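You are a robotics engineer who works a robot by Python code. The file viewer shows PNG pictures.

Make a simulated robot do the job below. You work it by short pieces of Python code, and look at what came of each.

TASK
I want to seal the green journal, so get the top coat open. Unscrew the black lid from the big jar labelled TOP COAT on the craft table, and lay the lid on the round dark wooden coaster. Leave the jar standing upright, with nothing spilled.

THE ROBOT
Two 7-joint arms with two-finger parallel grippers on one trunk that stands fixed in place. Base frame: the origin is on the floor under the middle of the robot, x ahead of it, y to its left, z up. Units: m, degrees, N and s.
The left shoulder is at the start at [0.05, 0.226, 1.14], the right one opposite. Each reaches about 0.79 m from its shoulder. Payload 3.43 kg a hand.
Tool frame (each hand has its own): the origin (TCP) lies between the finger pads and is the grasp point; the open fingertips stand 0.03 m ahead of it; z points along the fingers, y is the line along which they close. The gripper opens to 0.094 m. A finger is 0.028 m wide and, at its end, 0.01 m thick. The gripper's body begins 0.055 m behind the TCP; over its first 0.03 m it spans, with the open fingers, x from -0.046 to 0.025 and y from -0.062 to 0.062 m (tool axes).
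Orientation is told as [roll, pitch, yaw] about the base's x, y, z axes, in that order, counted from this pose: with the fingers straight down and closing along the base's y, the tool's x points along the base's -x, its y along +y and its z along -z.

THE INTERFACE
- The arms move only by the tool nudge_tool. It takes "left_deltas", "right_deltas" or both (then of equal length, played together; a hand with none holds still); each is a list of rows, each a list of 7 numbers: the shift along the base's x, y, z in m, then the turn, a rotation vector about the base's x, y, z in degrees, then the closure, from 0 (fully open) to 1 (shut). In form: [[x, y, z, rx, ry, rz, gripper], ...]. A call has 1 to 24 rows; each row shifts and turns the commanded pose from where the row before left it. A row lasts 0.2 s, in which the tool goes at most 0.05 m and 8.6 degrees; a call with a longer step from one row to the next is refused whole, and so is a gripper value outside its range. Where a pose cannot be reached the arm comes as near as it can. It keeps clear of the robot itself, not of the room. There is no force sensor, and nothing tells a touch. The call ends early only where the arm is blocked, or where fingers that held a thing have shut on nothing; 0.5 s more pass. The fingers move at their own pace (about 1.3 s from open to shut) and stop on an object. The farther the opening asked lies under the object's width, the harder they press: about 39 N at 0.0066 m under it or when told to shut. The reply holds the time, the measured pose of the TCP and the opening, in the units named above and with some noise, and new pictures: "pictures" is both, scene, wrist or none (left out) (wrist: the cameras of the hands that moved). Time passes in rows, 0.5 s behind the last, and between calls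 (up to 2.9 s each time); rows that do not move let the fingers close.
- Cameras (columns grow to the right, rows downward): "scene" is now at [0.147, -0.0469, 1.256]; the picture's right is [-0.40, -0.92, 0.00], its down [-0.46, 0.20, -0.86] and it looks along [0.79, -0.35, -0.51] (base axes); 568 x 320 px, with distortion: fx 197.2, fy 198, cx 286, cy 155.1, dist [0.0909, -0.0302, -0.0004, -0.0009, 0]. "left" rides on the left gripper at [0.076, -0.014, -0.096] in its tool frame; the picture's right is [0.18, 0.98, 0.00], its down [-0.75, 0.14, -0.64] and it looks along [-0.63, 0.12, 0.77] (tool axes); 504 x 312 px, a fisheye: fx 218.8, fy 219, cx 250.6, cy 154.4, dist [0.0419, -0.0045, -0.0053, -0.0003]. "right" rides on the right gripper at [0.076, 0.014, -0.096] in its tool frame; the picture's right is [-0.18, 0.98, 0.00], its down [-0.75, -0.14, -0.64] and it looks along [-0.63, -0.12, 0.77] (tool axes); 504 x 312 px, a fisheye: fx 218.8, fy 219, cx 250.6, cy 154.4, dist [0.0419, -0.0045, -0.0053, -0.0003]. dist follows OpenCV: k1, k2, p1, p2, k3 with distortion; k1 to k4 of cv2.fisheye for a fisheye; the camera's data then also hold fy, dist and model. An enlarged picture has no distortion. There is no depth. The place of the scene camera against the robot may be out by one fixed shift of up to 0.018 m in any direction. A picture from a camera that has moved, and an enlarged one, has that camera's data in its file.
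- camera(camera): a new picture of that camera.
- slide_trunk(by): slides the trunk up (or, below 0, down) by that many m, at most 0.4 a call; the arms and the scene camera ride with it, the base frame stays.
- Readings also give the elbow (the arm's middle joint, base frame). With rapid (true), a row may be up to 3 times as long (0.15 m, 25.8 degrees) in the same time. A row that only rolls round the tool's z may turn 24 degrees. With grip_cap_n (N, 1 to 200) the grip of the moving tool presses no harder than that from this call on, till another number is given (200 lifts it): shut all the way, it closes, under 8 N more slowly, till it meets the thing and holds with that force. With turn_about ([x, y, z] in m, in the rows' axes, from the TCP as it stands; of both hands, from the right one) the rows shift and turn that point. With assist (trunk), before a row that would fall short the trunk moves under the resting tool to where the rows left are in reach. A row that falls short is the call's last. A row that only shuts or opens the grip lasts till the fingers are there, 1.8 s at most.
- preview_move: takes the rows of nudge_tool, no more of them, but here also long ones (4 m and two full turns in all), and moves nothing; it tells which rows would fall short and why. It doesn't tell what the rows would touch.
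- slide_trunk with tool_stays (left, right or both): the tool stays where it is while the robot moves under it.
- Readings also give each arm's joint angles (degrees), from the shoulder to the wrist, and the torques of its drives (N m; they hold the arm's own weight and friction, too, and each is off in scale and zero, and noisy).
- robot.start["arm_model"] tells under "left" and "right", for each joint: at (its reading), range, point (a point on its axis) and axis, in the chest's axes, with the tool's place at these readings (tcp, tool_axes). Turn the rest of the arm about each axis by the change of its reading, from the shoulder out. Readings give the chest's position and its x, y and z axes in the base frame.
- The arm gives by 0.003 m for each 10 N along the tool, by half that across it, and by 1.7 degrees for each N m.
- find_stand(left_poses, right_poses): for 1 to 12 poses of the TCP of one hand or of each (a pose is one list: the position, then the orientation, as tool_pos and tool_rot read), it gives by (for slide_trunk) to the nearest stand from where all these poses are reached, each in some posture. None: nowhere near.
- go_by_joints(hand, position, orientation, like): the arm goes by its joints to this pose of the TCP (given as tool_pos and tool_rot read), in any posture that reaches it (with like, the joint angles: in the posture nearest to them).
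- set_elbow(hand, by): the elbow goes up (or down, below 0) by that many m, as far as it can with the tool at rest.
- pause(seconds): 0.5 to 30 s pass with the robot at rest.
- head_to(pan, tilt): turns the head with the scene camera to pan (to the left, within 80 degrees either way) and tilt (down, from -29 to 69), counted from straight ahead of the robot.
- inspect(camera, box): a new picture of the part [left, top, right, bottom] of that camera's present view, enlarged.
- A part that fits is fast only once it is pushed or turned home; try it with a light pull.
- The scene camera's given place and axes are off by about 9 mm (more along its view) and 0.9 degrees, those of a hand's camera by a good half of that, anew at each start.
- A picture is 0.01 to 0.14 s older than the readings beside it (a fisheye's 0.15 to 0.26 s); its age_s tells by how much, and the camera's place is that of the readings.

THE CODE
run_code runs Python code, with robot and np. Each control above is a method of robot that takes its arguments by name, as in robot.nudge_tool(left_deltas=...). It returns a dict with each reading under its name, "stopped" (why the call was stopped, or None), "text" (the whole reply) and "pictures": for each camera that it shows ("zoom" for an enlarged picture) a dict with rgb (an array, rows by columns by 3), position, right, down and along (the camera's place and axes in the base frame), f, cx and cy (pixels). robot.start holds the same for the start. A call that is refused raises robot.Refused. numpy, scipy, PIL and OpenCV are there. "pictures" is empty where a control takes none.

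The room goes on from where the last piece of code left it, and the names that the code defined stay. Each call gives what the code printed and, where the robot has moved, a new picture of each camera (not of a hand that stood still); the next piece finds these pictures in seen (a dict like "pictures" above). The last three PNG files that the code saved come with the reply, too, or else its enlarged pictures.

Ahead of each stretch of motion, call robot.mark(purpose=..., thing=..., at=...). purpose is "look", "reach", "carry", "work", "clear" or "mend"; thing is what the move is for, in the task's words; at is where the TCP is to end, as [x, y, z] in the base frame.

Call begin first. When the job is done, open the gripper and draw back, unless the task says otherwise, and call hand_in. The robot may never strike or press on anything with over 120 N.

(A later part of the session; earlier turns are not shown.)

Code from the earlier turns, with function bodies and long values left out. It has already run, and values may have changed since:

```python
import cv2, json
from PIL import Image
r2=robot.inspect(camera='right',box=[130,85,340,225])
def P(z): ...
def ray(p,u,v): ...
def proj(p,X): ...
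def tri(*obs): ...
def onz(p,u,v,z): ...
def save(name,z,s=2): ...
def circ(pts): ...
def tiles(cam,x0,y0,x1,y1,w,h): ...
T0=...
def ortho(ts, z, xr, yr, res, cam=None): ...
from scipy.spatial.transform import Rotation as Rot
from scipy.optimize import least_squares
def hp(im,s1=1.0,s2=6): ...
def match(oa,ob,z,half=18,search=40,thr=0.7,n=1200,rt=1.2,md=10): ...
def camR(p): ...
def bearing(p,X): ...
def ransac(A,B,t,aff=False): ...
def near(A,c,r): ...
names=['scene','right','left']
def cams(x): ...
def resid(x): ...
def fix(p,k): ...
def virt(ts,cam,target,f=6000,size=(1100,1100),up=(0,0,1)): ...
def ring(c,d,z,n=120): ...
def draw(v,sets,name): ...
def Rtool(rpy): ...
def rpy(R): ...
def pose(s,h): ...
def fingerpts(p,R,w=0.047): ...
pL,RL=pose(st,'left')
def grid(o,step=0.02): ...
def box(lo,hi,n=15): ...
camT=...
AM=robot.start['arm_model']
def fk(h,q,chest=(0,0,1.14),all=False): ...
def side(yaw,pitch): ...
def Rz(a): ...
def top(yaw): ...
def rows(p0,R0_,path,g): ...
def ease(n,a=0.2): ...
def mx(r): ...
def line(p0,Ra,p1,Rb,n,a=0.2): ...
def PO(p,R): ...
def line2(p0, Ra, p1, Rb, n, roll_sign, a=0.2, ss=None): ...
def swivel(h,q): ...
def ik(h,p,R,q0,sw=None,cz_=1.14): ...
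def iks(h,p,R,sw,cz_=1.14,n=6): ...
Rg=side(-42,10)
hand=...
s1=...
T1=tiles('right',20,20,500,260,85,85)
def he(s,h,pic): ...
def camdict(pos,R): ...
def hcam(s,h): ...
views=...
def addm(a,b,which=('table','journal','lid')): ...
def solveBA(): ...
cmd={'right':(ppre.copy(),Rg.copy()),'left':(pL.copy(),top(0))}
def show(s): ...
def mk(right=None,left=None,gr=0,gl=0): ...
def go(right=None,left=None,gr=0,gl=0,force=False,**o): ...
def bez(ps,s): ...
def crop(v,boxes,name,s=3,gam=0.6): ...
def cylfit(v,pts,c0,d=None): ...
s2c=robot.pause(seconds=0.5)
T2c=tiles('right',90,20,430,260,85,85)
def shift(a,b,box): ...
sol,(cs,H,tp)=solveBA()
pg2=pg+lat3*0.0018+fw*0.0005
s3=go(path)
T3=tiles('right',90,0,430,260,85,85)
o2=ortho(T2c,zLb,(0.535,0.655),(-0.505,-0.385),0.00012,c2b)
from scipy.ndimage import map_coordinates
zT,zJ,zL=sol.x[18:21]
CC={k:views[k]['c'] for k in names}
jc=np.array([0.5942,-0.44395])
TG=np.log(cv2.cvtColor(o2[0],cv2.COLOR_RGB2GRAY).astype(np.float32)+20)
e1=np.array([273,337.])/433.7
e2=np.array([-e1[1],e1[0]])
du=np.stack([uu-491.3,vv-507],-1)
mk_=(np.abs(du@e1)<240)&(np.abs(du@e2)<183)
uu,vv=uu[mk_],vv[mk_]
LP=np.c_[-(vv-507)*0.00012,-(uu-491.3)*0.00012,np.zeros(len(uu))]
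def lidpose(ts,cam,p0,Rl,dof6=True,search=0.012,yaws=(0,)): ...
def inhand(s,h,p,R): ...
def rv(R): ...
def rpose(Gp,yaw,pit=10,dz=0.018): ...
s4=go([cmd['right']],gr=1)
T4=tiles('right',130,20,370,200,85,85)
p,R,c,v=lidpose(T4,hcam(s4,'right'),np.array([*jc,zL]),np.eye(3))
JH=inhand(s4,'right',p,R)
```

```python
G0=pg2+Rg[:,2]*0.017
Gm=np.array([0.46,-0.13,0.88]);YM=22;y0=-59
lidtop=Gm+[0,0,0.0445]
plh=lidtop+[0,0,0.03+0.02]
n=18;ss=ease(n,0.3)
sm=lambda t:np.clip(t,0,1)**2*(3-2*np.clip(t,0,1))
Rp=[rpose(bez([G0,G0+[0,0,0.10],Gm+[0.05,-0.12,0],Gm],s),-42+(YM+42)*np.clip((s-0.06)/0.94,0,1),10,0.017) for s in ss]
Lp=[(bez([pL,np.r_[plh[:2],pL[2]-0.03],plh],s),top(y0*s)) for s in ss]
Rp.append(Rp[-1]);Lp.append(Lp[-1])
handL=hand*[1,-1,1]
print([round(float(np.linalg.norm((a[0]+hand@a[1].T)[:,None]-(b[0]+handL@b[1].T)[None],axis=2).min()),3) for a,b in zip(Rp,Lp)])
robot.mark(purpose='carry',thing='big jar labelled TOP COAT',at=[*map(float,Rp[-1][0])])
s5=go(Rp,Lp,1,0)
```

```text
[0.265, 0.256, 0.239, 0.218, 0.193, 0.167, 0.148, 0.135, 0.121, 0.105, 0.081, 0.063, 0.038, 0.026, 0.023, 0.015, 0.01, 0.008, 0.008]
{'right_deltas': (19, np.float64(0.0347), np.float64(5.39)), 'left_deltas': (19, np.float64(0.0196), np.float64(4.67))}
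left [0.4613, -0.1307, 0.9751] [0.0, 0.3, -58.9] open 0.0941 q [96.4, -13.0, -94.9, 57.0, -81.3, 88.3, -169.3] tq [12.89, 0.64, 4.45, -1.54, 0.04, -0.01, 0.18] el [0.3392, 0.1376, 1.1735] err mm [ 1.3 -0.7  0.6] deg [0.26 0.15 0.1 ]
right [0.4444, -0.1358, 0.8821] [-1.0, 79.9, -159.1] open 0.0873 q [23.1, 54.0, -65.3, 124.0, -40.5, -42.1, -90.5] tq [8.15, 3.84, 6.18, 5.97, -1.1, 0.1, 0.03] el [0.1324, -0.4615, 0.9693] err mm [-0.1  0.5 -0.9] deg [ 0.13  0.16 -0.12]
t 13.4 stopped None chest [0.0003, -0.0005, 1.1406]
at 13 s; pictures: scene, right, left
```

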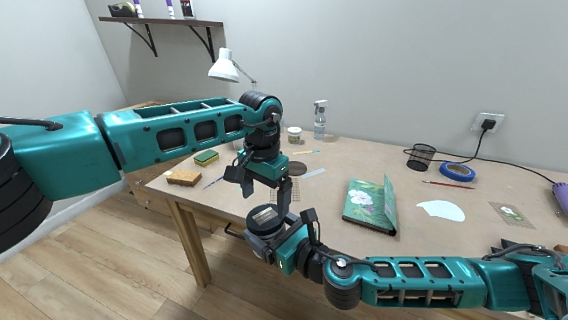

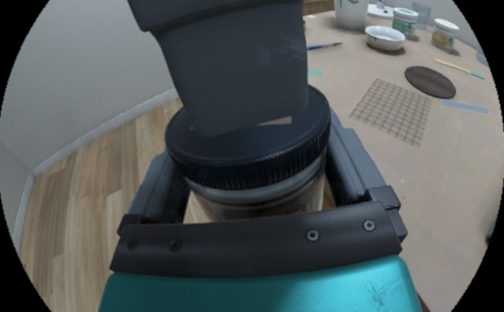

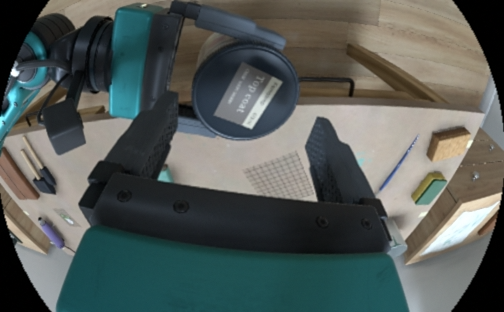

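```python
def lidguess(s): a,A=pose(s,'right');return a+A@JH[0],A@JH[1]
T5=tiles('left',80,20,400,230,85,85);c5=hcam(s5,'left')
pgs,Rgs=lidguess(s5)
p,R,c,v=lidpose(T5,c5,pgs,Rgs);print('guess',pgs,rv(Rgs),Rgs[:,2],'left cam',p,rv(R),R[:,2],c,'in left',inhand(s5,'left',p,R)[0],inhand(s5,'left',p,R)[1][:,2])
def ring3(p,R,d,dz,n=120): return p+ring((0,0),d,dz,n)@R.T
pl5,Rl5=pose(s5,'left')
v5=virt(T5,c5,pl5+Rl5[:,2]*0.035,f=1200,size=(1400,1100))
draw(v5,[(ring3(p,R,0.092,-0.002),(255,0,0)),(ring3(p,R,0.092,-0.016),(255,255,0)),(fingerpts(pl5,Rl5),(255,0,0)),(fingerpts(*pose(s5,'right'),0.0437),(0,255,0))],'a.png')
T5r=tiles('right',100,0,400,230,85,85);c5r=hcam(s5,'right')
v5r=virt(T5r,c5r,p,f=800,size=(1400,1100))
draw(v5r,[(ring3(pgs,Rgs,0.092,-0.002),(255,0,0)),(ring3(pgs,Rgs,0.092,-0.016),(255,255,0)),(fingerpts(pl5,Rl5),(255,0,0)),(fingerpts(pl5,Rl5,0.057),(0,255,0))],'b.png')
save('c.png',robot.inspect(camera='scene',box=[200,150,360,290]))
```

```text
guess [ 0.4601 -0.1295  0.9243] [ 0.23 -0.09 64.21] [ 0.0008 -0.004   1.    ] left cam [ 0.4638 -0.1394  0.8993] [11.07  0.67 67.06] [ 0.1095 -0.1449  0.9834] 0.8523058295249939 in left [-0.0092 -0.0024  0.0757] [-0.1755  0.0189 -0.9843]
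at 13 s; pictures: a.png, b.png, c.png
```

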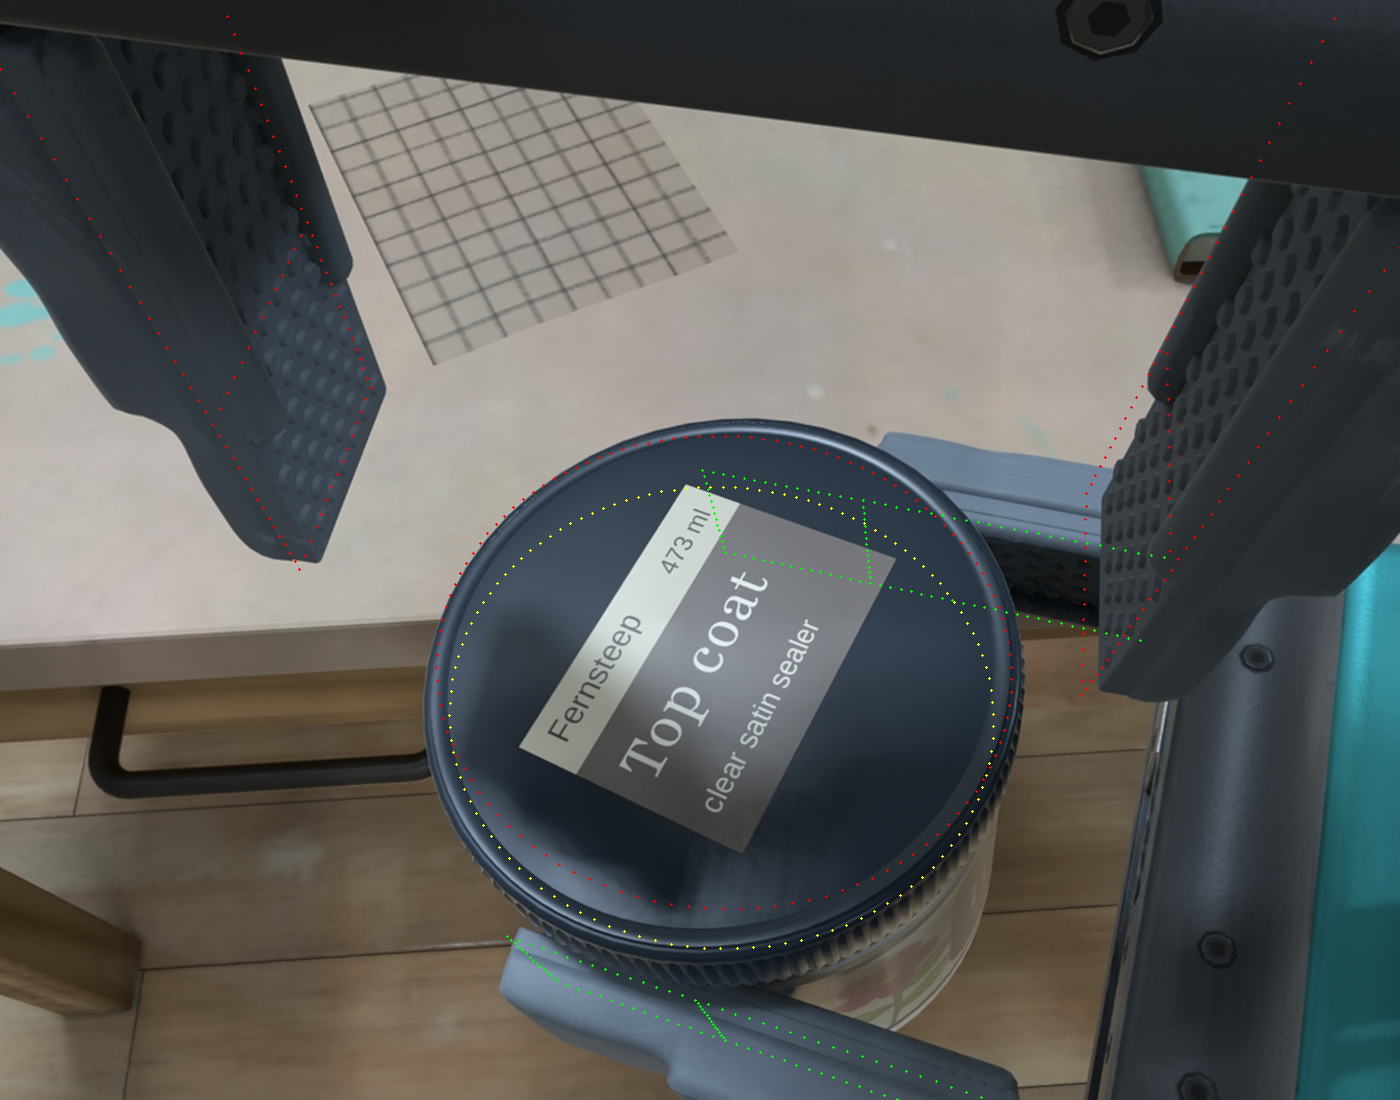

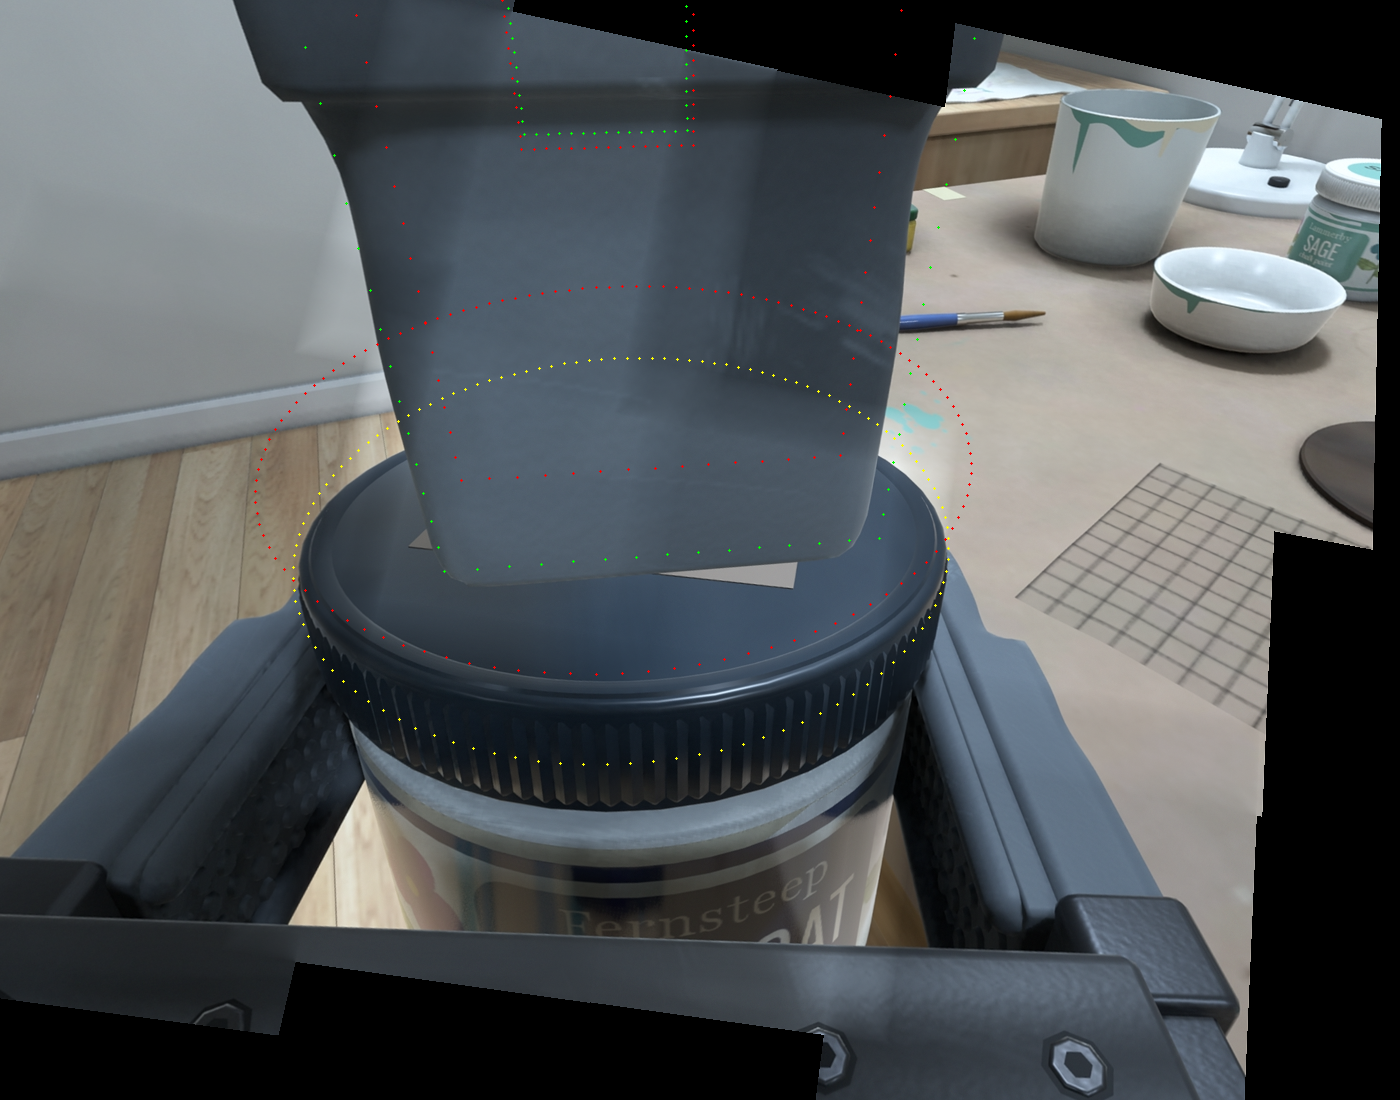

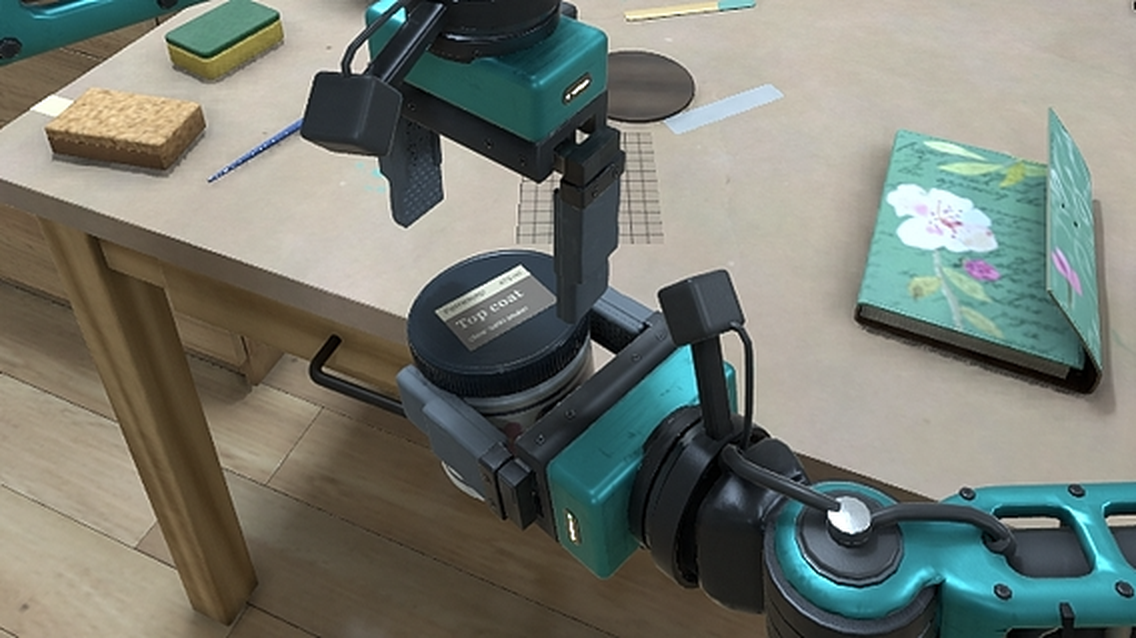

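```python
T5r2=tiles('right',100,0,400,230,85,85)
v5r2=virt(T5r2,c5r,p,f=800,size=(1400,1100))
print('shift since last',shift(v5r,v5r2,(400,660,860,900)))
LC=np.array([(479,238),(752,575),(503,776),(231,439)],float);LC=np.c_[-(LC[:,1]-507)*0.00012,-(LC[:,0]-491.3)*0.00012,np.zeros(4)]
def pnp(obs,p0,Rl):
    def up(x): return p0+x[:3],Rot.from_rotvec(x[3:]).as_matrix()@Rl
    def f(x):
        p,R=up(x);return np.concatenate([(proj(v,p+LC[i]@R.T)[0]-uv) for v,i,uv in obs])
    s=least_squares(f,np.zeros(6),x_scale=0.01);return *up(s.x),s.fun
ob=[(v5,0,(519,747)),(v5,1,(686,484)),(v5,2,(896,559)),(v5,3,(741,853))]
pa,Ra,f=pnp(ob,pgs,Rgs);print(pa,Ra[:,2],f,inhand(s5,'right',pa,Ra)[0],inhand(s5,'right',pa,Ra)[1][:,2],JH[0],JH[1][:,2])
pa,Ra,f=pnp(ob+[(v5r,2,(795,587)),(v5r,3,(409,546))],pgs,Rgs);print(pa,Ra[:,2],f)
draw(v5r2,[(ring3(pa,Ra,0.092,-0.002),(255,0,0)),(ring3(pa,Ra,0.092,-0.016),(255,255,0))],'a.png')
print(robot.camera(camera='right')['text'])
```

```text
shift since last [-0.01  0.01]
[ 0.4611 -0.1329  0.9055] [0.1757 0.0749 0.9816] [ 0.3008 -0.5611 -0.4757  0.4103  0.2578 -0.2796 -0.1139  0.4254] [0.026  0.0035 0.0122] [ 0.9998 -0.007   0.0159] [ 0.0445 -0.0001  0.0093] [ 0.9844  0.0009 -0.1761]
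[ 0.4601 -0.1315  0.9085] [0.1908 0.0832 0.9781] [-4.1433  2.9496  0.8308  0.0303  4.0004  0.7963 -3.4691  7.611   9.6517 -0.0663  0.766  -2.0125]
taken
at 13 s; pictures: a.png
```

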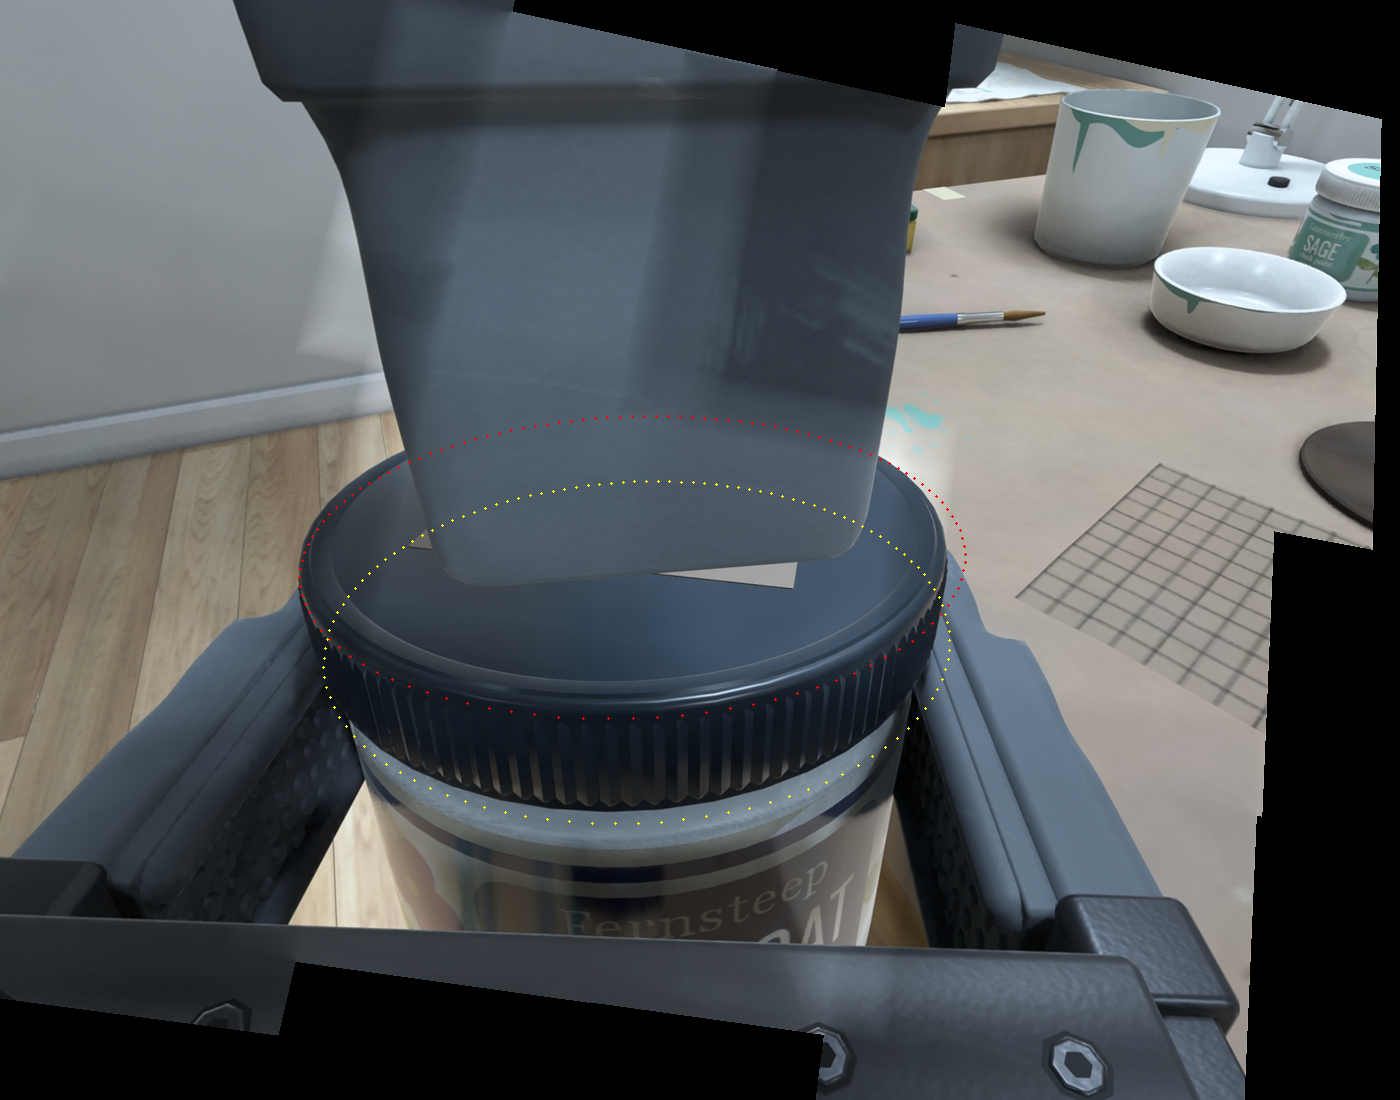

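```python
E=[onz(v5,0,645,zT),onz(v5,430,620,zT),onz(fix(P(r2),'right'),113,0,zT),onz(fix(P(r2),'right'),452,223,zT)]
print(E)
ed=(E[3]-E[2])[:2];ed/=np.linalg.norm(ed);en=np.array([ed[1],-ed[0]])
inside=lambda X:(np.atleast_2d(X)[:,:2]-E[3][:2])@en
Pj=np.array([0.531,-0.322]);print(inside(E),inside(Pj),en)
qR=np.array(s5['right_joint angles']);qL=np.array(s5['left_joint angles'])
for yw in(-25,-15,0):
    q,e=ik('right',*rpose([*Pj,zT+0.058],yw,0,0.013),qR,72);pts=fk('right',q,all=True)[2];print(yw,q.round(0),round(e,3),pts[3],pts[5],inside(pts[5]))
for c_ in(1.14,0.98):
    print('trunk',c_)
    for sw in (50,70):
        for q in iks('left',*rpose([*Pj,zT+0.043],-48,10),sw,c_,5): print(' L side',sw,q.round(0),fk('left',q,(0,0,c_),True)[2][3])
    for sw in (75,100):
        for q in iks('right',np.array([*Pj,zL+0.015]),top(180-30),sw,c_,5): print(' R top',sw,q.round(0),fk('right',q,(0,0,c_),True)[2][3])
    for sw in (75,100):
        for q in iks('right',*rpose([*Pj,zL+0.003],-20,28),sw,c_,5): print(' R lid side',sw,q.round(0),fk('right',q,(0,0,c_),True)[2][3])
```

```text
[array([ 0.6593, -0.0508,  0.7591]), array([ 0.5722, -0.1379,  0.7591]), array([ 0.2438, -0.4628,  0.7591]), array([ 0.5258, -0.179 ,  0.7591])]
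[0.0044 0.0039 0.     0.    ] [0.1045] [ 0.7094 -0.7048]
-25 [ 23.  44. -62.  93. -53. -73. -69.] 0.0 [ 0.1499 -0.4232  0.9309] [ 0.3471 -0.2361  0.8171] [-0.0865]
-15 [ 15.  47. -53.  95. -61. -58. -66.] 0.0 [ 0.1198 -0.4356  0.9309] [ 0.3349 -0.2694  0.8171] [-0.0717]
0 [  5.  48. -38.  94. -78. -35. -54.] 0.0 [ 0.0852 -0.4441  0.9309] [ 0.328  -0.3219  0.8171] [-0.0396]
trunk 1.14
 R top 75 [  65.   46.  -66.   75. -108.   91.   55.] [ 0.2573 -0.4309  1.0529]
 R top 100 [  87.   48. -102.   75.  -88.   76.   58.] [ 0.269  -0.4365  1.1237]
 R lid side 75 [ 31.  56. -56. 113.  -6. -69. -95.] [ 0.1541 -0.4678  0.9876]
 R lid side 100 [  69.   60. -103.  113.   -1.  -70.  -73.] [ 0.2073 -0.478   1.075 ]
trunk 0.98
 L side 50 [  56.  -20.  -73.   58.  -10.  -27. -121.] [0.2847 0.1038 0.829 ]
 L side 70 [  66.  -18.  -88.   58.  -11.  -29. -100.] [0.3078 0.1107 0.8658]
 R top 75 [ 87.  47. -71.  76. -96. 106.  58.] [ 0.2706 -0.4353  0.9741]
 R top 100 [ 109.   47. -107.   76.  -77.   90.   57.] [ 0.2596 -0.4364  1.046 ]
 R lid side 75 [  53.   63.  -54.  125. -162.   83.   74.] [ 0.1802 -0.4881  0.8973]
 R lid side 75 [  53.   63.  -54.  125.   18.  -83. -106.] [ 0.1802 -0.4881  0.8973]
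 R lid side 100 [ 104.   65. -113.  125. -155.   75.   95.] [ 0.1908 -0.4942  1.0073]
 R lid side 100 [ 104.   65. -113.  125.   25.  -75.  -85.] [ 0.1908 -0.4942  1.0073]
at 13 s; pictures: none, as the robot has not moved
```

```python
for Pt in ([0.531,-0.322],[0.535,-0.305],[0.54,-0.29]):
    for yl in (-50,-60):
        L_=[PO(*rpose([*Pt,zT+0.043],yl,10)),PO(*rpose([*Pt,zT+0.043],yl,10,0.09))]
        R_=[PO(np.array([*Pt,zL+0.015]),top(150)),PO(*rpose([*Pt,zL+0.003],-10,28))]
        print(Pt,inside(np.array(Pt)),yl,robot.find_stand(left_poses=L_,right_poses=R_)['text'],[ik('left',*rpose([*Pt,zT+0.043],yl,10),np.array([56,-20,-73,58,-10,-27,-121.]),65,c_)[0].round(0) for c_ in(1.04,1.0)])
Image.fromarray(grid(ortho(T0['right'],zT,(0.40,0.86),(-0.52,-0.16),0.0005,CC['right']))).save('a.png')
```

```text
[0.531, -0.322] [0.1045] -50 by: None [array([ 59., -20., -88.,  48., -27., -20., -90.]), array([  62.,  -18.,  -85.,   55.,  -14.,  -24., -103.])]
[0.531, -0.322] [0.1045] -60 by: None [array([ 60., -18., -85.,  46., -29.,  -5., -90.]), array([  63.,  -16.,  -83.,   53.,    4.,  -10., -122.])]
[0.535, -0.305] [0.0953] -50 by: None [array([ 58., -16., -87.,  53., -25., -21., -93.]), array([  62.,  -15.,  -85.,   59.,  -13.,  -25., -104.])]
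[0.535, -0.305] [0.0953] -60 by: -0.1 [array([ 59., -15., -85.,  50., -21.,  -6., -99.]), array([  62.,  -13.,  -82.,   57.,    7.,  -11., -125.])]
[0.54, -0.29] [0.0883] -50 by: None [array([ 58., -13., -86.,  56., -24., -21., -94.]), array([  62.,  -12.,  -84.,   62.,  -12.,  -24., -106.])]
[0.54, -0.29] [0.0883] -60 by: -0.1 [array([  59.,  -12.,  -84.,   53.,  -15.,   -6., -105.]), array([  62.,  -10.,  -82.,   59.,   10.,  -11., -129.])]
at 13 s; pictures: scene, a.png
```

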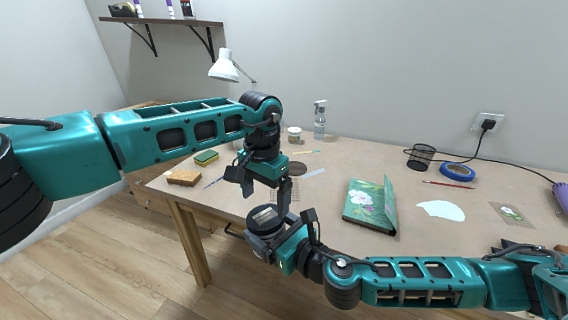

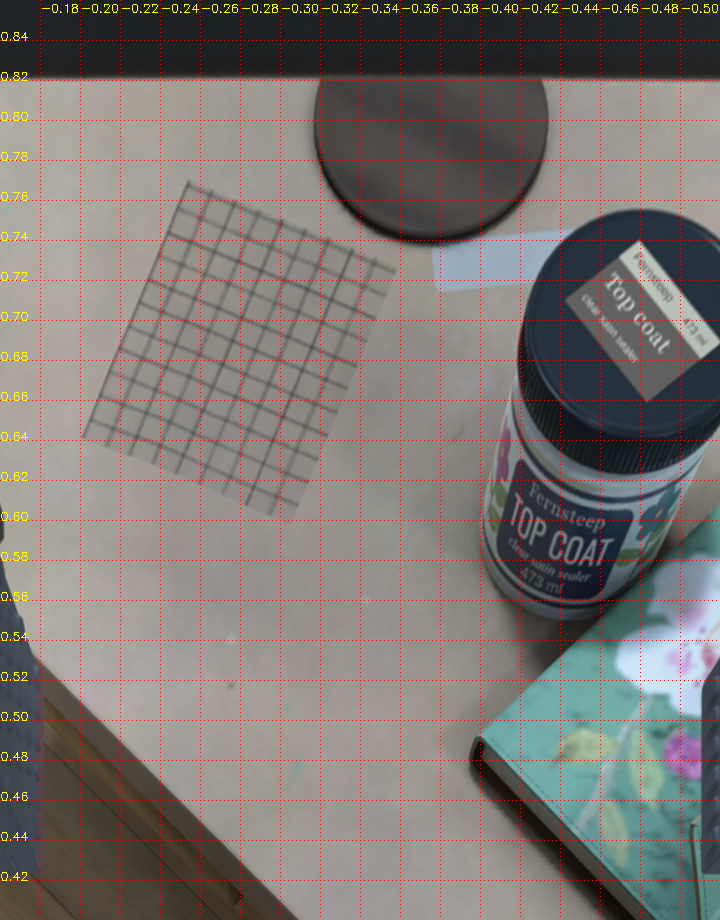

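```python
Pj=np.array([0.538,-0.29])
for yl in(-45,-50,-54):
    for dz in(0.018,0.06,0.10):
        pp,RRl=rpose([*Pj,zT+0.043],yl,10,dz)
        print(yl,dz,robot.find_stand(left_poses=[PO(pp,RRl)])['text'],[ik('left',pp,RRl,np.array([56,-20,-73,58,-10,-27,-121.]),sw,1.0)[0].round(0) for sw in(65,85)],robot.preview_move(**mk(None,[(pp+[0,0,0.14],RRl)]))['text'][-170:-68])
```

```text
-45 0.018 by: None [array([  61.,  -14.,  -85.,   63.,  -15.,  -32., -101.]), array([  72.,  -14., -100.,   63.,  -14.,  -34.,  -83.])] ; short by 0.158 m and 162.0 degrees; the last pose is in reach with the trunk moved by -0.05 m; with 
-45 0.06 by: None [array([  60.,   -6.,  -86.,   78.,  -14.,  -39., -104.]), array([  72.,   -7., -100.,   78.,  -13.,  -42.,  -85.])] ; short by 0.121 m and 162.0 degrees; the last pose is in reach with the trunk moved by -0.05 m; with 
-45 0.1 by: None [array([  59.,   -0.,  -86.,   90.,  -13.,  -45., -105.]), array([  73.,   -1., -101.,   90.,  -12.,  -49.,  -86.])] shoulder); short by 0.089 m and 161.0 degrees; another posture of the arm reaches the last pose; with 
-50 0.018 by: None [array([  61.,  -12.,  -84.,   63.,  -12.,  -25., -106.]), array([ 72., -12., -99.,  63., -16., -27., -82.])] shoulder); short by 0.157 m and 167.0 degrees; another posture of the arm reaches the last pose; with 
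-50 0.06 by: None [array([  60.,   -4.,  -84.,   78.,  -10.,  -32., -108.]), array([ 73.,  -4., -99.,  78., -14., -35., -85.])] shoulder); short by 0.119 m and 166.0 degrees; another posture of the arm reaches the last pose; with 
-50 0.1 by: None [array([  59.,    3.,  -85.,   90.,  -10.,  -37., -109.]), array([  73.,    2., -100.,   90.,  -13.,  -40.,  -87.])] shoulder); short by 0.084 m and 165.0 degrees; another posture of the arm reaches the last pose; with 
-54 0.018 by: None [array([  62.,  -11.,  -83.,   62.,   -7.,  -19., -111.]), array([ 72., -11., -99.,  62., -18., -22., -81.])] shoulder); short by 0.157 m and 169.0 degrees; another posture of the arm reaches the last pose; with 
-54 0.06 by: None [array([  60.,   -2.,  -83.,   77.,   -6.,  -26., -113.]), array([ 73.,  -3., -99.,  77., -15., -28., -85.])] shoulder); short by 0.117 m and 168.0 degrees; another posture of the arm reaches the last pose; with 
-54 0.1 by: -0.1 [array([  59.,    5.,  -83.,   89.,   -5.,  -31., -114.]), array([ 73.,   4., -99.,  89., -14., -33., -87.])] shoulder); short by 0.081 m and 168.0 degrees; another posture of the arm reaches the last pose; with
at 13 s; pictures: scene
```

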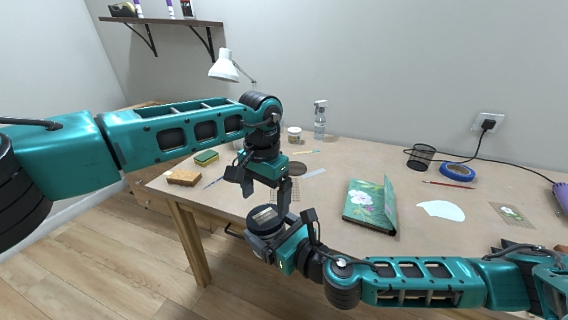

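```python
YS=-20
Ga=cmd['right'][0]+cmd['right'][1][:,2]*0.013;Gb=np.array([*Pj,zT+0.058+0.018])
ss=ease(12,0.35)
Rp=[rpose(bez([Ga,Ga+[0.02,-0.09,0],Gb+[0,0,0.03],Gb],s),YM+(YS-YM)*s,10*(1-sm(s*1.5)),0.013) for s in ss];Rp.append(Rp[-1])
camR_=camT['right'][0]+[0.005,0,0.002]+box((-0.013,-0.013,-0.028),(0.013,0.013,0),4)@camT['right'][1].T
fingL=np.vstack([box((-0.016,-0.063,-0.065),(0.016,-0.047,0.03),12),box((-0.025,-0.047,-0.1),(0.025,0.047,-0.055),8)])
FL=cmd['left'][0]+fingL@cmd['left'][1].T
dd=[round(float(np.linalg.norm((a[0]+camR_@a[1].T)[:,None]-FL[None],axis=2).min()),3) for a in [cmd['right']]+Rp];print(dd)
assert min(dd)>0.012
robot.mark(purpose='mend',thing='big jar labelled TOP COAT (slid in the grip; stand it on the table between both hands)',at=[*map(float,Rp[-1][0]-[0,0,0.018])])
s6=go(Rp,None,1)
T6=tiles('right',130,20,380,240,85,85);c6=hcam(s6,'right');a,A=pose(s6,'right')
JH=(np.array([0.030,0,0.013]),A.T@Rz(YS+42))
p,R,c,v=lidpose(T6,c6,*lidguess(s6));print(p,rv(R),R[:,2],c,inhand(s6,'right',p,R)[0],inhand(s6,'right',p,R)[1][:,2])
v6=virt(T6,c6,p-[0,0,0.02],f=1000,size=(1300,1000))
draw(v6,[(ring3(p,R,0.092,-0.002),(255,0,0)),(ring3(p,R,0.092,-0.016),(255,255,0)),(fingerpts(a,A,0.0437),(0,255,0))],'a.png')
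```

```text
[0.022, 0.024, 0.029, 0.032, 0.043, 0.06, 0.073, 0.08, 0.083, 0.08, 0.076, 0.073, 0.072, 0.072]
{'right_deltas': (13, np.float64(0.0301), np.float64(6.08))}
left [0.4613, -0.1307, 0.9751] [0.0, 0.3, -58.9] open 0.0941 q [96.5, -13.0, -94.9, 57.0, -81.3, 88.4, -169.2] tq [13.11, 0.95, 4.29, -1.8, 0.07, -0.01, 0.18] el [0.3392, 0.1376, 1.1735] err mm [ 1.3 -0.7  0.6] deg [0.26 0.15 0.1 ]
right [0.5284, -0.2857, 0.837] [-22.2, 89.7, 137.5] open 0.0873 q [19.2, 40.8, -54.5, 97.0, -55.6, -66.0, -75.9] tq [10.05, 3.9, 6.13, 5.54, -1.4, -0.42, -0.04] el [0.1382, -0.411, 0.9168] err mm [ 2.6 -0.1  1.9] deg [ 0.2   0.22 -0.3 ]
t 16.1 stopped None chest [0.0004, -0.0005, 1.1402]
[ 0.5418 -0.2908  0.8644] [ 0.31  0.15 22.11] [ 0.0036 -0.0047  1.    ] 0.9832626581192017 [0.0275 0.0001 0.0142] [1.     0.0012 0.0002]
at 16 s; pictures: scene, right, a.png
```

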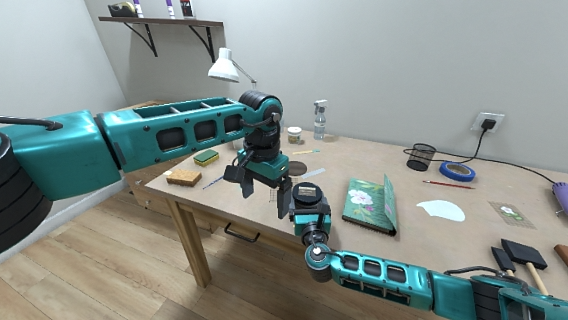

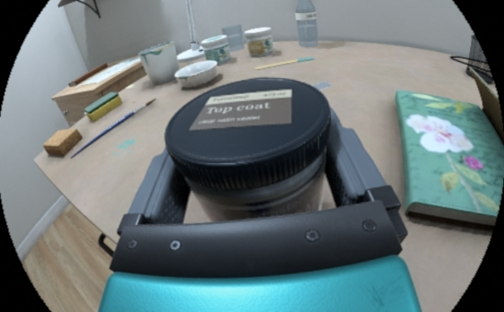

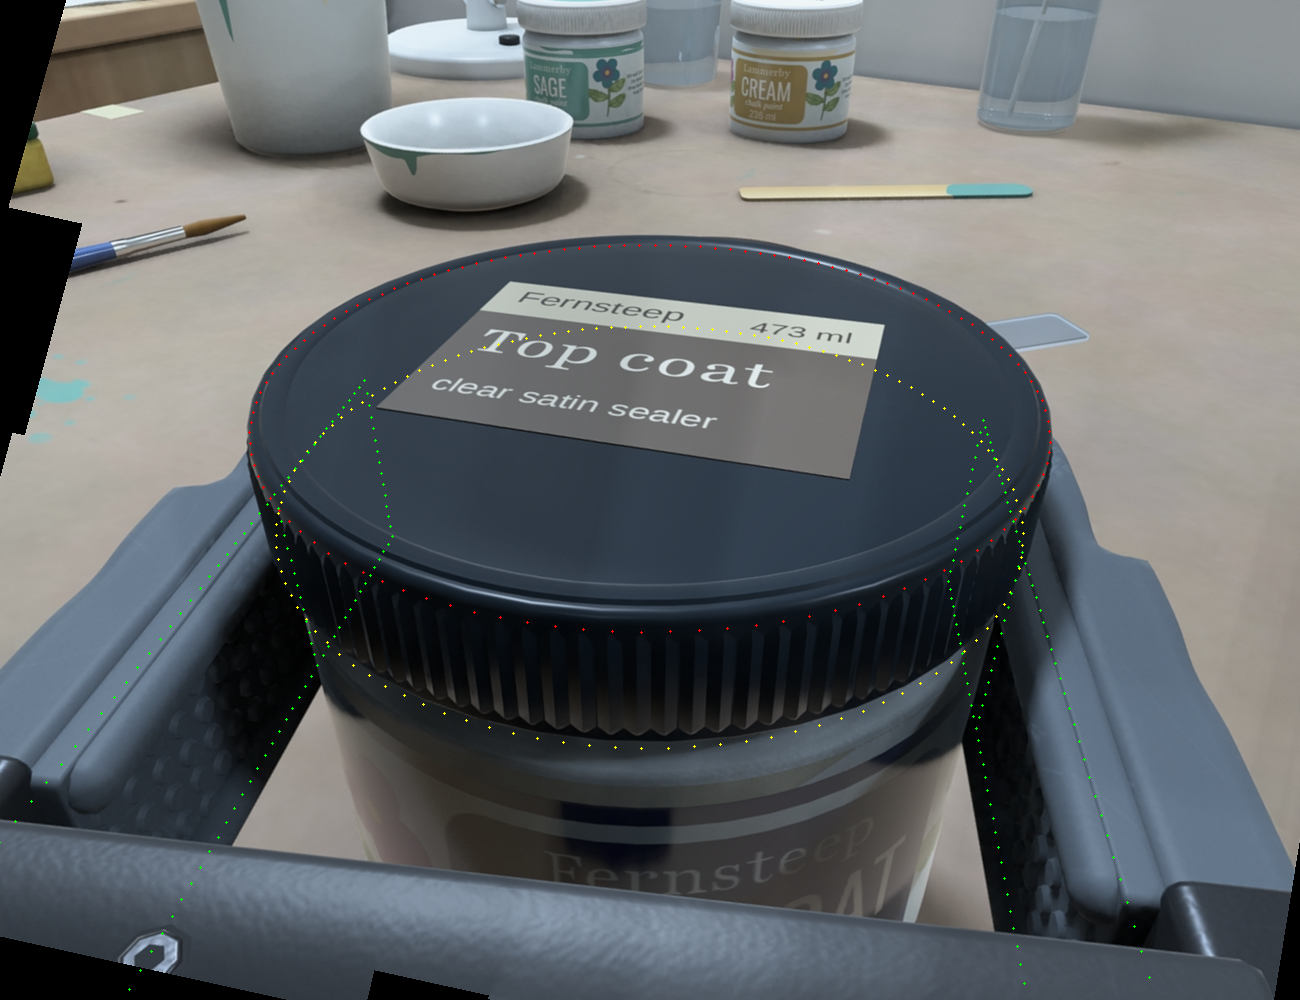

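```python
JH=inhand(s6,'right',p,R)
a,A=cmd['right'];b=a-[0,0,0.0165]
s7=go(line(a,A,b,A,4,0.3)+[(b,A)],None,[1,1,1,1,1])
T7=tiles('right',170,60,340,150,85,85)
p,R,c,v=lidpose(T7,hcam(s7,'right'),*lidguess(s7));print(p,rv(R),c,inhand(s7,'right',p,R)[0])
assert p[2]<zL+0.003
robot.mark(purpose='clear',thing='big jar labelled TOP COAT',at=[*map(float,b-A[:,2]*0.06+[0,0,0.06])])
s8=go([(b,A)],None,0)
T8=tiles('right',130,20,380,240,85,85)
p,R,c,v=lidpose(T8,hcam(s8,'right'),*lidguess(s8));print(p,rv(R),c,inhand(s8,'right',p,R)[0])
LID=(p,R)
save('a.png',robot.inspect(camera='scene',box=[230,160,390,280]))
```

```text
{'right_deltas': (5, np.float64(0.0058), np.float64(0.0))}
left [0.4609, -0.1305, 0.9755] [0.0, 0.2, -58.9] open 0.0941 q [96.4, -13.0, -94.9, 57.0, -81.3, 88.4, -169.2] tq [13.06, 1.07, 3.98, -1.22, 0.04, -0.1, 0.17] el [0.3392, 0.1376, 1.1735] err mm [ 0.9 -0.5  1. ] deg [0.17 0.1  0.1 ]
right [0.5263, -0.287, 0.8207] [1.9, 90.1, 161.8] open 0.0873 q [18.7, 39.6, -55.2, 93.9, -58.1, -65.5, -73.2] tq [7.25, 3.04, 3.88, 4.28, -0.49, -0.21, -0.04] el [0.1372, -0.4083, 0.9124] err mm [ 0.5 -1.4  2.1] deg [-0.03 -0.1  -0.1 ]
t 17.2 stopped None chest [-0.0001, -0.0003, 1.1403]
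[ 0.5396 -0.2919  0.8482] [-0.03 -0.15 22.26] 0.9649984240531921 [0.0274 0.     0.0143]
{'right_deltas': (1, np.float64(0.0), np.float64(0.0))}
left [0.4611, -0.1306, 0.9751] [0.0, 0.3, -58.9] open 0.0941 q [96.4, -13.0, -94.9, 57.0, -81.3, 88.4, -169.2] tq [13.63, 1.24, 4.46, -1.39, 0.07, -0.01, 0.13] el [0.3401, 0.1389, 1.1716] err mm [ 1.1 -0.6  0.6] deg [0.26 0.15 0.1 ]
right [0.5243, -0.2856, 0.8188] [12.6, 90.0, 172.3] open 0.0942 q [18.5, 39.5, -55.3, 93.8, -58.3, -65.6, -73.0] tq [7.61, 3.33, 4.47, 4.25, -0.94, -0.31, 0.03] el [0.1378, -0.4054, 0.9107] err mm [-1.5 -0.   0.2] deg [ 0.   0.  -0.3]
t 17.8 stopped None chest [0.0001, -0.0004, 1.1401]
[ 0.5379 -0.2907  0.8472] [ 0.05 -0.1  22.09] 0.9753356575965881 [0.0284 0.0001 0.0146]
at 18 s; pictures: scene, right, a.png
```

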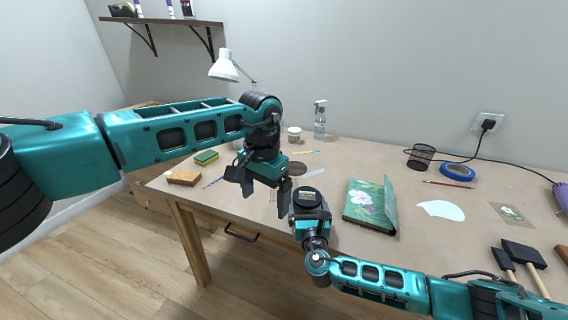

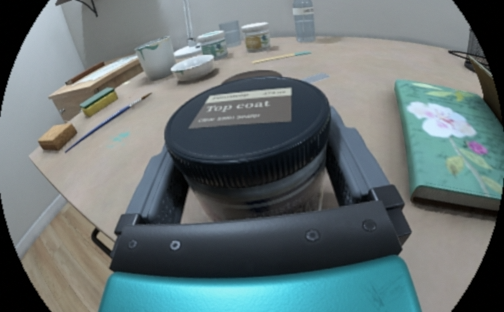

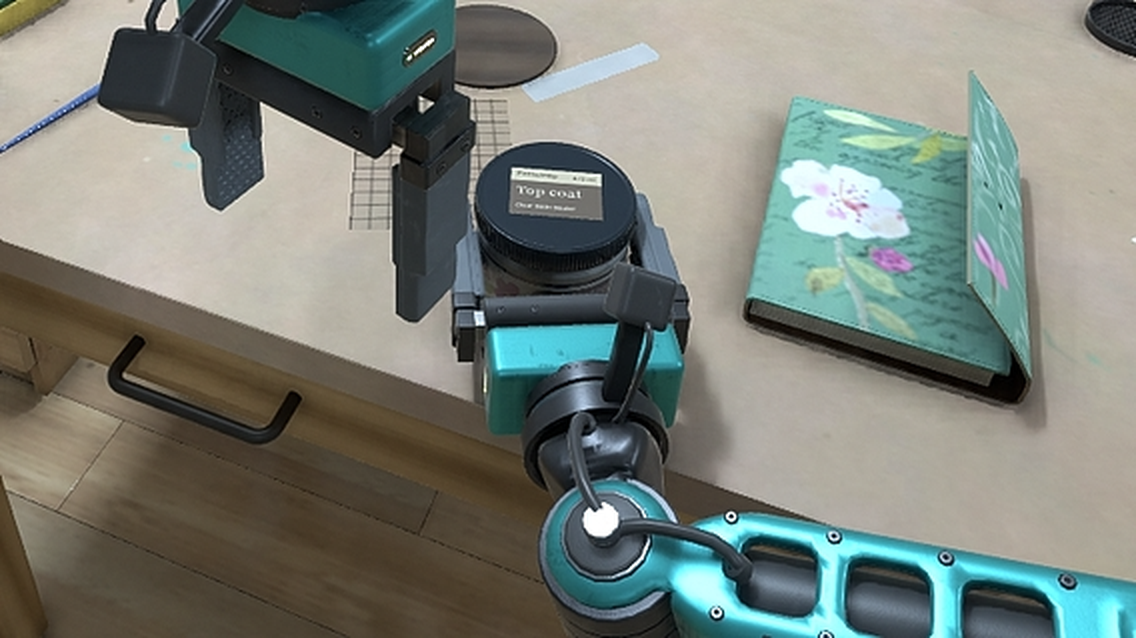

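```python
Pj=np.array([0.5385,-0.2908])
from scipy.spatial import cKDTree
def handpts(h):
    cyl=np.vstack([ring((0,0),0.085,z,16) for z in np.arange(-0.23,-0.10,0.015)])
    cam=camT[h][0]+box((-0.014,-0.014,-0.03),(0.014,0.014,0.003),4)@camT[h][1].T
    return np.vstack([box((-0.015,-0.062,-0.06),(0.015,-0.047,0.03),9),box((-0.015,0.047,-0.06),(0.015,0.062,0.03),9),box((-0.025,-0.047,-0.1),(0.025,0.047,-0.055),7),box((-0.046,-0.025,-0.1),(0,0.025,-0.055),4),cyl,cam])
HP={h:handpts(h) for h in('left','right')}
def armpts(h,q,c):
    p,R,pts,_=fk(h,q,(0,0,c),True);L=[p+HP[h]@R.T]
    d=pts[5]-pts[3];d/=np.linalg.norm(d);a=np.cross(d,[0,0,1]);a/=np.linalg.norm(a);b=np.cross(d,a)
    for s in np.linspace(0,1,12):
        L.append([pts[3]+(pts[5]-pts[3])*s+0.042*(np.cos(t)*a+np.sin(t)*b) for t in np.linspace(0,6.28,10)])
    return np.vstack(L)
def jarpts(c): return np.vstack([ring(c,0.092,z,40) for z in np.linspace(zT,zL,10)]+[ring(c,d,zL,30) for d in(0.02,0.045,0.07)])
def dist(A,B): return round(float(cKDTree(A).query(B)[0].min()),3)
def tabclear(A): k=inside(A)>-0.005;return round(float(A[k,2].min()-zT),3) if k.any() else 9
qR=np.array(s8['right_joint angles']);qL=np.array(s8['left_joint angles'])
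b,A=cmd['right']
pb=b-A[:,2]*0.055+[0,-0.0,0.07];Rb=side(YS+5,12)
qb,e=ik('right',pb,Rb,qR);print(qb,e,swivel('right',qb))
plw=np.array([0.39,-0.03,0.99]);Rlw=top(-59)
qlw,e=ik('left',plw,Rlw,qL);print(qlw,e)
ph=np.array([*Pj,zL+0.055])
for c_ in (1.14,1.0):
  for sw in(80,95):
    qh,e=ik('right',ph,top(215),np.array([75,46,-85,75,80,-85,165.]),sw,c_);print(c_,sw,qh,e)
qh,e=ik('right',ph,top(222),np.array([75,46,-85,75,80,-85,165.]),90,1.14)
for s in np.linspace(0,1,11):
    q=qb+(qh-qb)*s;X=armpts('right',q,1.14);print(round(s,1),fk('right',q)[0],'jar',dist(X,jarpts(Pj)),'left',dist(X,armpts('left',qlw,1.14)),'tab',tabclear(X))
```

```text
[ 13.2184  49.8471 -47.2095 122.2738 -34.7427 -69.4686 -94.874 ] 0.00010340672069861454 62.94287393854122
[ 100.6921   10.4678  -94.3417   96.6894  -79.8187   86.4567 -153.4939] 4.058932074520944e-05
1.14 80 [  63.2734   39.737   -53.7813   76.0052   65.5156 -101.7854  172.    ] 0.09340045602383619
1.14 95 [  64.1497   40.1356  -55.3335   75.7833   66.6321 -101.0594  172.    ] 0.18054970743004628
1.0 80 [  81.3116   38.8743  -55.7923   72.635    74.0437 -115.      172.    ] 0.5751149145762514
1.0 95 [  81.415    38.8757  -55.9545   72.5818   74.134  -115.      172.    ] 0.577231890273036
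0.0 [ 0.4741 -0.2667  0.8886] jar 0.024 left 0.114 tab 0.109
0.1 [ 0.4909 -0.2695  0.8609] jar 0.002 left 0.104 tab 0.052
0.2 [ 0.504  -0.2729  0.8382] jar 0.001 left 0.096 tab 0.013
0.3 [ 0.5139 -0.2769  0.8216] jar 0.003 left 0.096 tab -0.006
0.4 [ 0.521  -0.2814  0.8114] jar 0.002 left 0.106 tab -0.013
0.5 [ 0.5259 -0.2859  0.8084] jar 0.001 left 0.117 tab -0.007
0.6 [ 0.5292 -0.2901  0.8125] jar 0.003 left 0.123 tab 0.01
0.7 [ 0.5315 -0.2931  0.8241] jar 0.003 left 0.136 tab 0.03
0.8 [ 0.5336 -0.2944  0.843 ] jar 0.001 left 0.159 tab 0.044
0.9 [ 0.5358 -0.2936  0.8692] jar 0.003 left 0.185 tab 0.073
1.0 [ 0.5385 -0.2908  0.9026] jar 0.025 left 0.207 tab 0.114
at 18 s; pictures: none, as the robot has not moved
```

```python
b,A=cmd['right'];f0=A[:,2].copy()
ph=np.array([*Pj,zL+0.065])
n=17;ss=ease(n,0.12)
Rp=[(b-f0*0.008-[0,0,0.0007],A),(b-f0*0.024-[0,0,0.0007],A)]
for s in ss:
    Rp.append((bez([b-f0*0.024,b-f0*0.085+[0,0,0.035],ph-f0*0.05,ph],min(1,s+0.06*(1-s))),side(YS,90*s)@Rz(88*s)))
a0,A0=cmd['left']
Lp=line(a0,A0,plw,top(-45),12,0.3);Lp+=[Lp[-1]]*(len(Rp)-12)
def check(Rp,Lp,c,jar=None,s=None):
    qr=np.array(s['right_joint angles']);ql=np.array(s['left_joint angles'])
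    for i in range(len(Rp or Lp)):
        er=el=0
        if Rp: qr,er=ik('right',*Rp[i],qr,None,c)
        if Lp: ql,el=ik('left',*Lp[i],ql,None,c)
        X=armpts('right',qr,c);Y=armpts('left',ql,c);Jp=jarpts(Pj if jar is None else jar)
        print(i,qr.round(0),'e %.2f %.2f'%(er,el),'R-jar',dist(X,Jp),'R-L',dist(X,Y),'tabR',tabclear(X),'tabL',tabclear(Y))
    return qr,ql
qr,ql=check(Rp,Lp,1.14,s=s8)
kw=mk(Rp,Lp);print({k:mx(v) for k,v in kw.items()},robot.preview_move(**kw)['text'],rpy(Rp[-1][1]))
YL=-50;plg,Rlg=rpose([*Pj,zT+0.043],YL,10,0.016);plpre=plg-Rlg[:,2]*0.10+[0,0,0.03]
qlp,e=ik('left',plpre,Rlg,np.array([59,0,-86,90,-15,-42,-100.]),68,1.04);print(qlp,e)
qr2,e=ik('right',*Rp[-1],qr,80,1.04)
for s in np.linspace(0,1,11):
    q=ql+(qlp-ql)*s;X=armpts('left',q,1.04);print(round(s,1),fk('left',q,(0,0,1.04))[0],'jar',dist(X,jarpts(Pj)),'right',dist(X,armpts('right',qr2,1.04)),'tab',tabclear(X),inside(X).max().round(3))
```

```text
0 [ 18.  40. -56.  95. -59. -66. -73.] e 0.00 0.00 R-jar 0.001 R-L 0.079 tabR 0.013 tabL 9
1 [ 16.  40. -56.  98. -59. -68. -74.] e 0.00 0.00 R-jar 0.002 R-L 0.08 tabR 0.013 tabL 9
2 [ 15.  42. -55. 102. -57. -70. -75.] e 0.00 0.00 R-jar 0.005 R-L 0.084 tabR 0.023 tabL 9
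3 [ 14.  43. -54. 107. -51. -70. -76.] e 0.00 0.00 R-jar 0.006 R-L 0.09 tabR 0.049 tabL 9
4 [ 13.  44. -50. 112. -42. -70. -78.] e 0.00 0.00 R-jar 0.008 R-L 0.08 tabR 0.048 tabL 9
5 [ 13.  44. -47. 116. -32. -72. -79.] e 0.00 0.00 R-jar 0.011 R-L 0.073 tabR 0.048 tabL 9
6 [ 14.  44. -44. 120. -22. -75. -79.] e 0.00 0.00 R-jar 0.013 R-L 0.069 tabR 0.049 tabL 9
7 [ 15.  44. -40. 121. -13. -78. -79.] e 0.00 0.00 R-jar 0.017 R-L 0.072 tabR 0.052 tabL 9
8 [ 17.  43. -36. 122.  -4. -82. -79.] e 0.00 0.00 R-jar 0.021 R-L 0.08 tabR 0.056 tabL 9
9 [ 19.  41. -32. 121.   5. -87. -79.] e 0.00 0.00 R-jar 0.022 R-L 0.085 tabR 0.061 tabL 9
10 [ 22.  39. -29. 119.  12. -92. -78.] e 0.00 0.00 R-jar 0.023 R-L 0.093 tabR 0.067 tabL 9
11 [ 26.  37. -26. 116.  18. -97. -76.] e 0.00 0.00 R-jar 0.022 R-L 0.104 tabR 0.074 tabL 9
12 [  30.   35.  -24.  112.   23. -101.  -73.] e 0.00 0.00 R-jar 0.022 R-L 0.115 tabR 0.082 tabL 9
13 [  34.   33.  -24.  107.   28. -106.  -69.] e 0.00 0.00 R-jar 0.022 R-L 0.126 tabR 0.091 tabL 9
14 [  39.   32.  -24.  101.   33. -109.  -65.] e 0.00 0.00 R-jar 0.024 R-L 0.143 tabR 0.1 tabL 9
15 [  43.   31.  -24.   93.   37. -112.  -61.] e 0.00 0.00 R-jar 0.026 R-L 0.163 tabR 0.108 tabL 9
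16 [  48.   29.  -25.   85.   40. -114.  -58.] e 0.00 0.00 R-jar 0.03 R-L 0.185 tabR 0.117 tabL 9
17 [  51.   29.  -27.   79.   43. -115.  -54.] e 0.00 0.00 R-jar 0.034 R-L 0.196 tabR 0.122 tabL 9
18 [  53.   29.  -28.   76.   45. -115.  -53.] e 0.00 0.00 R-jar 0.035 R-L 0.2 tabR 0.124 tabL 9
{'right_deltas': (19, np.float64(0.016), np.float64(8.41)), 'left_deltas': (19, np.float64(0.0146), np.float64(1.66))} every row is in reach [ 0. -0. 72.]
[  60.0481    5.181   -87.6181   93.5383  -12.1271  -38.881  -104.7027] 4.594862705972606e-11
0.0 [ 0.39 -0.03  0.89] jar 0.226 right 0.194 tab 9 -0.155
0.1 [ 0.3598 -0.0779  0.8773] jar 0.208 right 0.173 tab 9 -0.144
0.2 [ 0.3345 -0.1231  0.8793] jar 0.195 right 0.158 tab 9 -0.132
0.3 [ 0.3189 -0.1632  0.8922] jar 0.184 right 0.145 tab 9 -0.119
0.4 [ 0.3164 -0.1962  0.9108] jar 0.175 right 0.131 tab 9 -0.09
0.5 [ 0.3276 -0.2207  0.9287] jar 0.164 right 0.102 tab 9 -0.057
0.6 [ 0.3508 -0.2358  0.9399] jar 0.149 right 0.081 tab 9 -0.025
0.7 [ 0.3819 -0.2411  0.9395] jar 0.128 right 0.038 tab 0.2 0.002
0.8 [ 0.4154 -0.2368  0.9246] jar 0.09 right 0.009 tab 0.173 0.019
0.9 [ 0.4451 -0.2239  0.8948] jar 0.049 right 0.03 tab 0.129 0.021
1.0 [ 0.4651 -0.2033  0.8522] jar 0.05 right 0.039 tab 0.073 0.012
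at 18 s; pictures: scene
```

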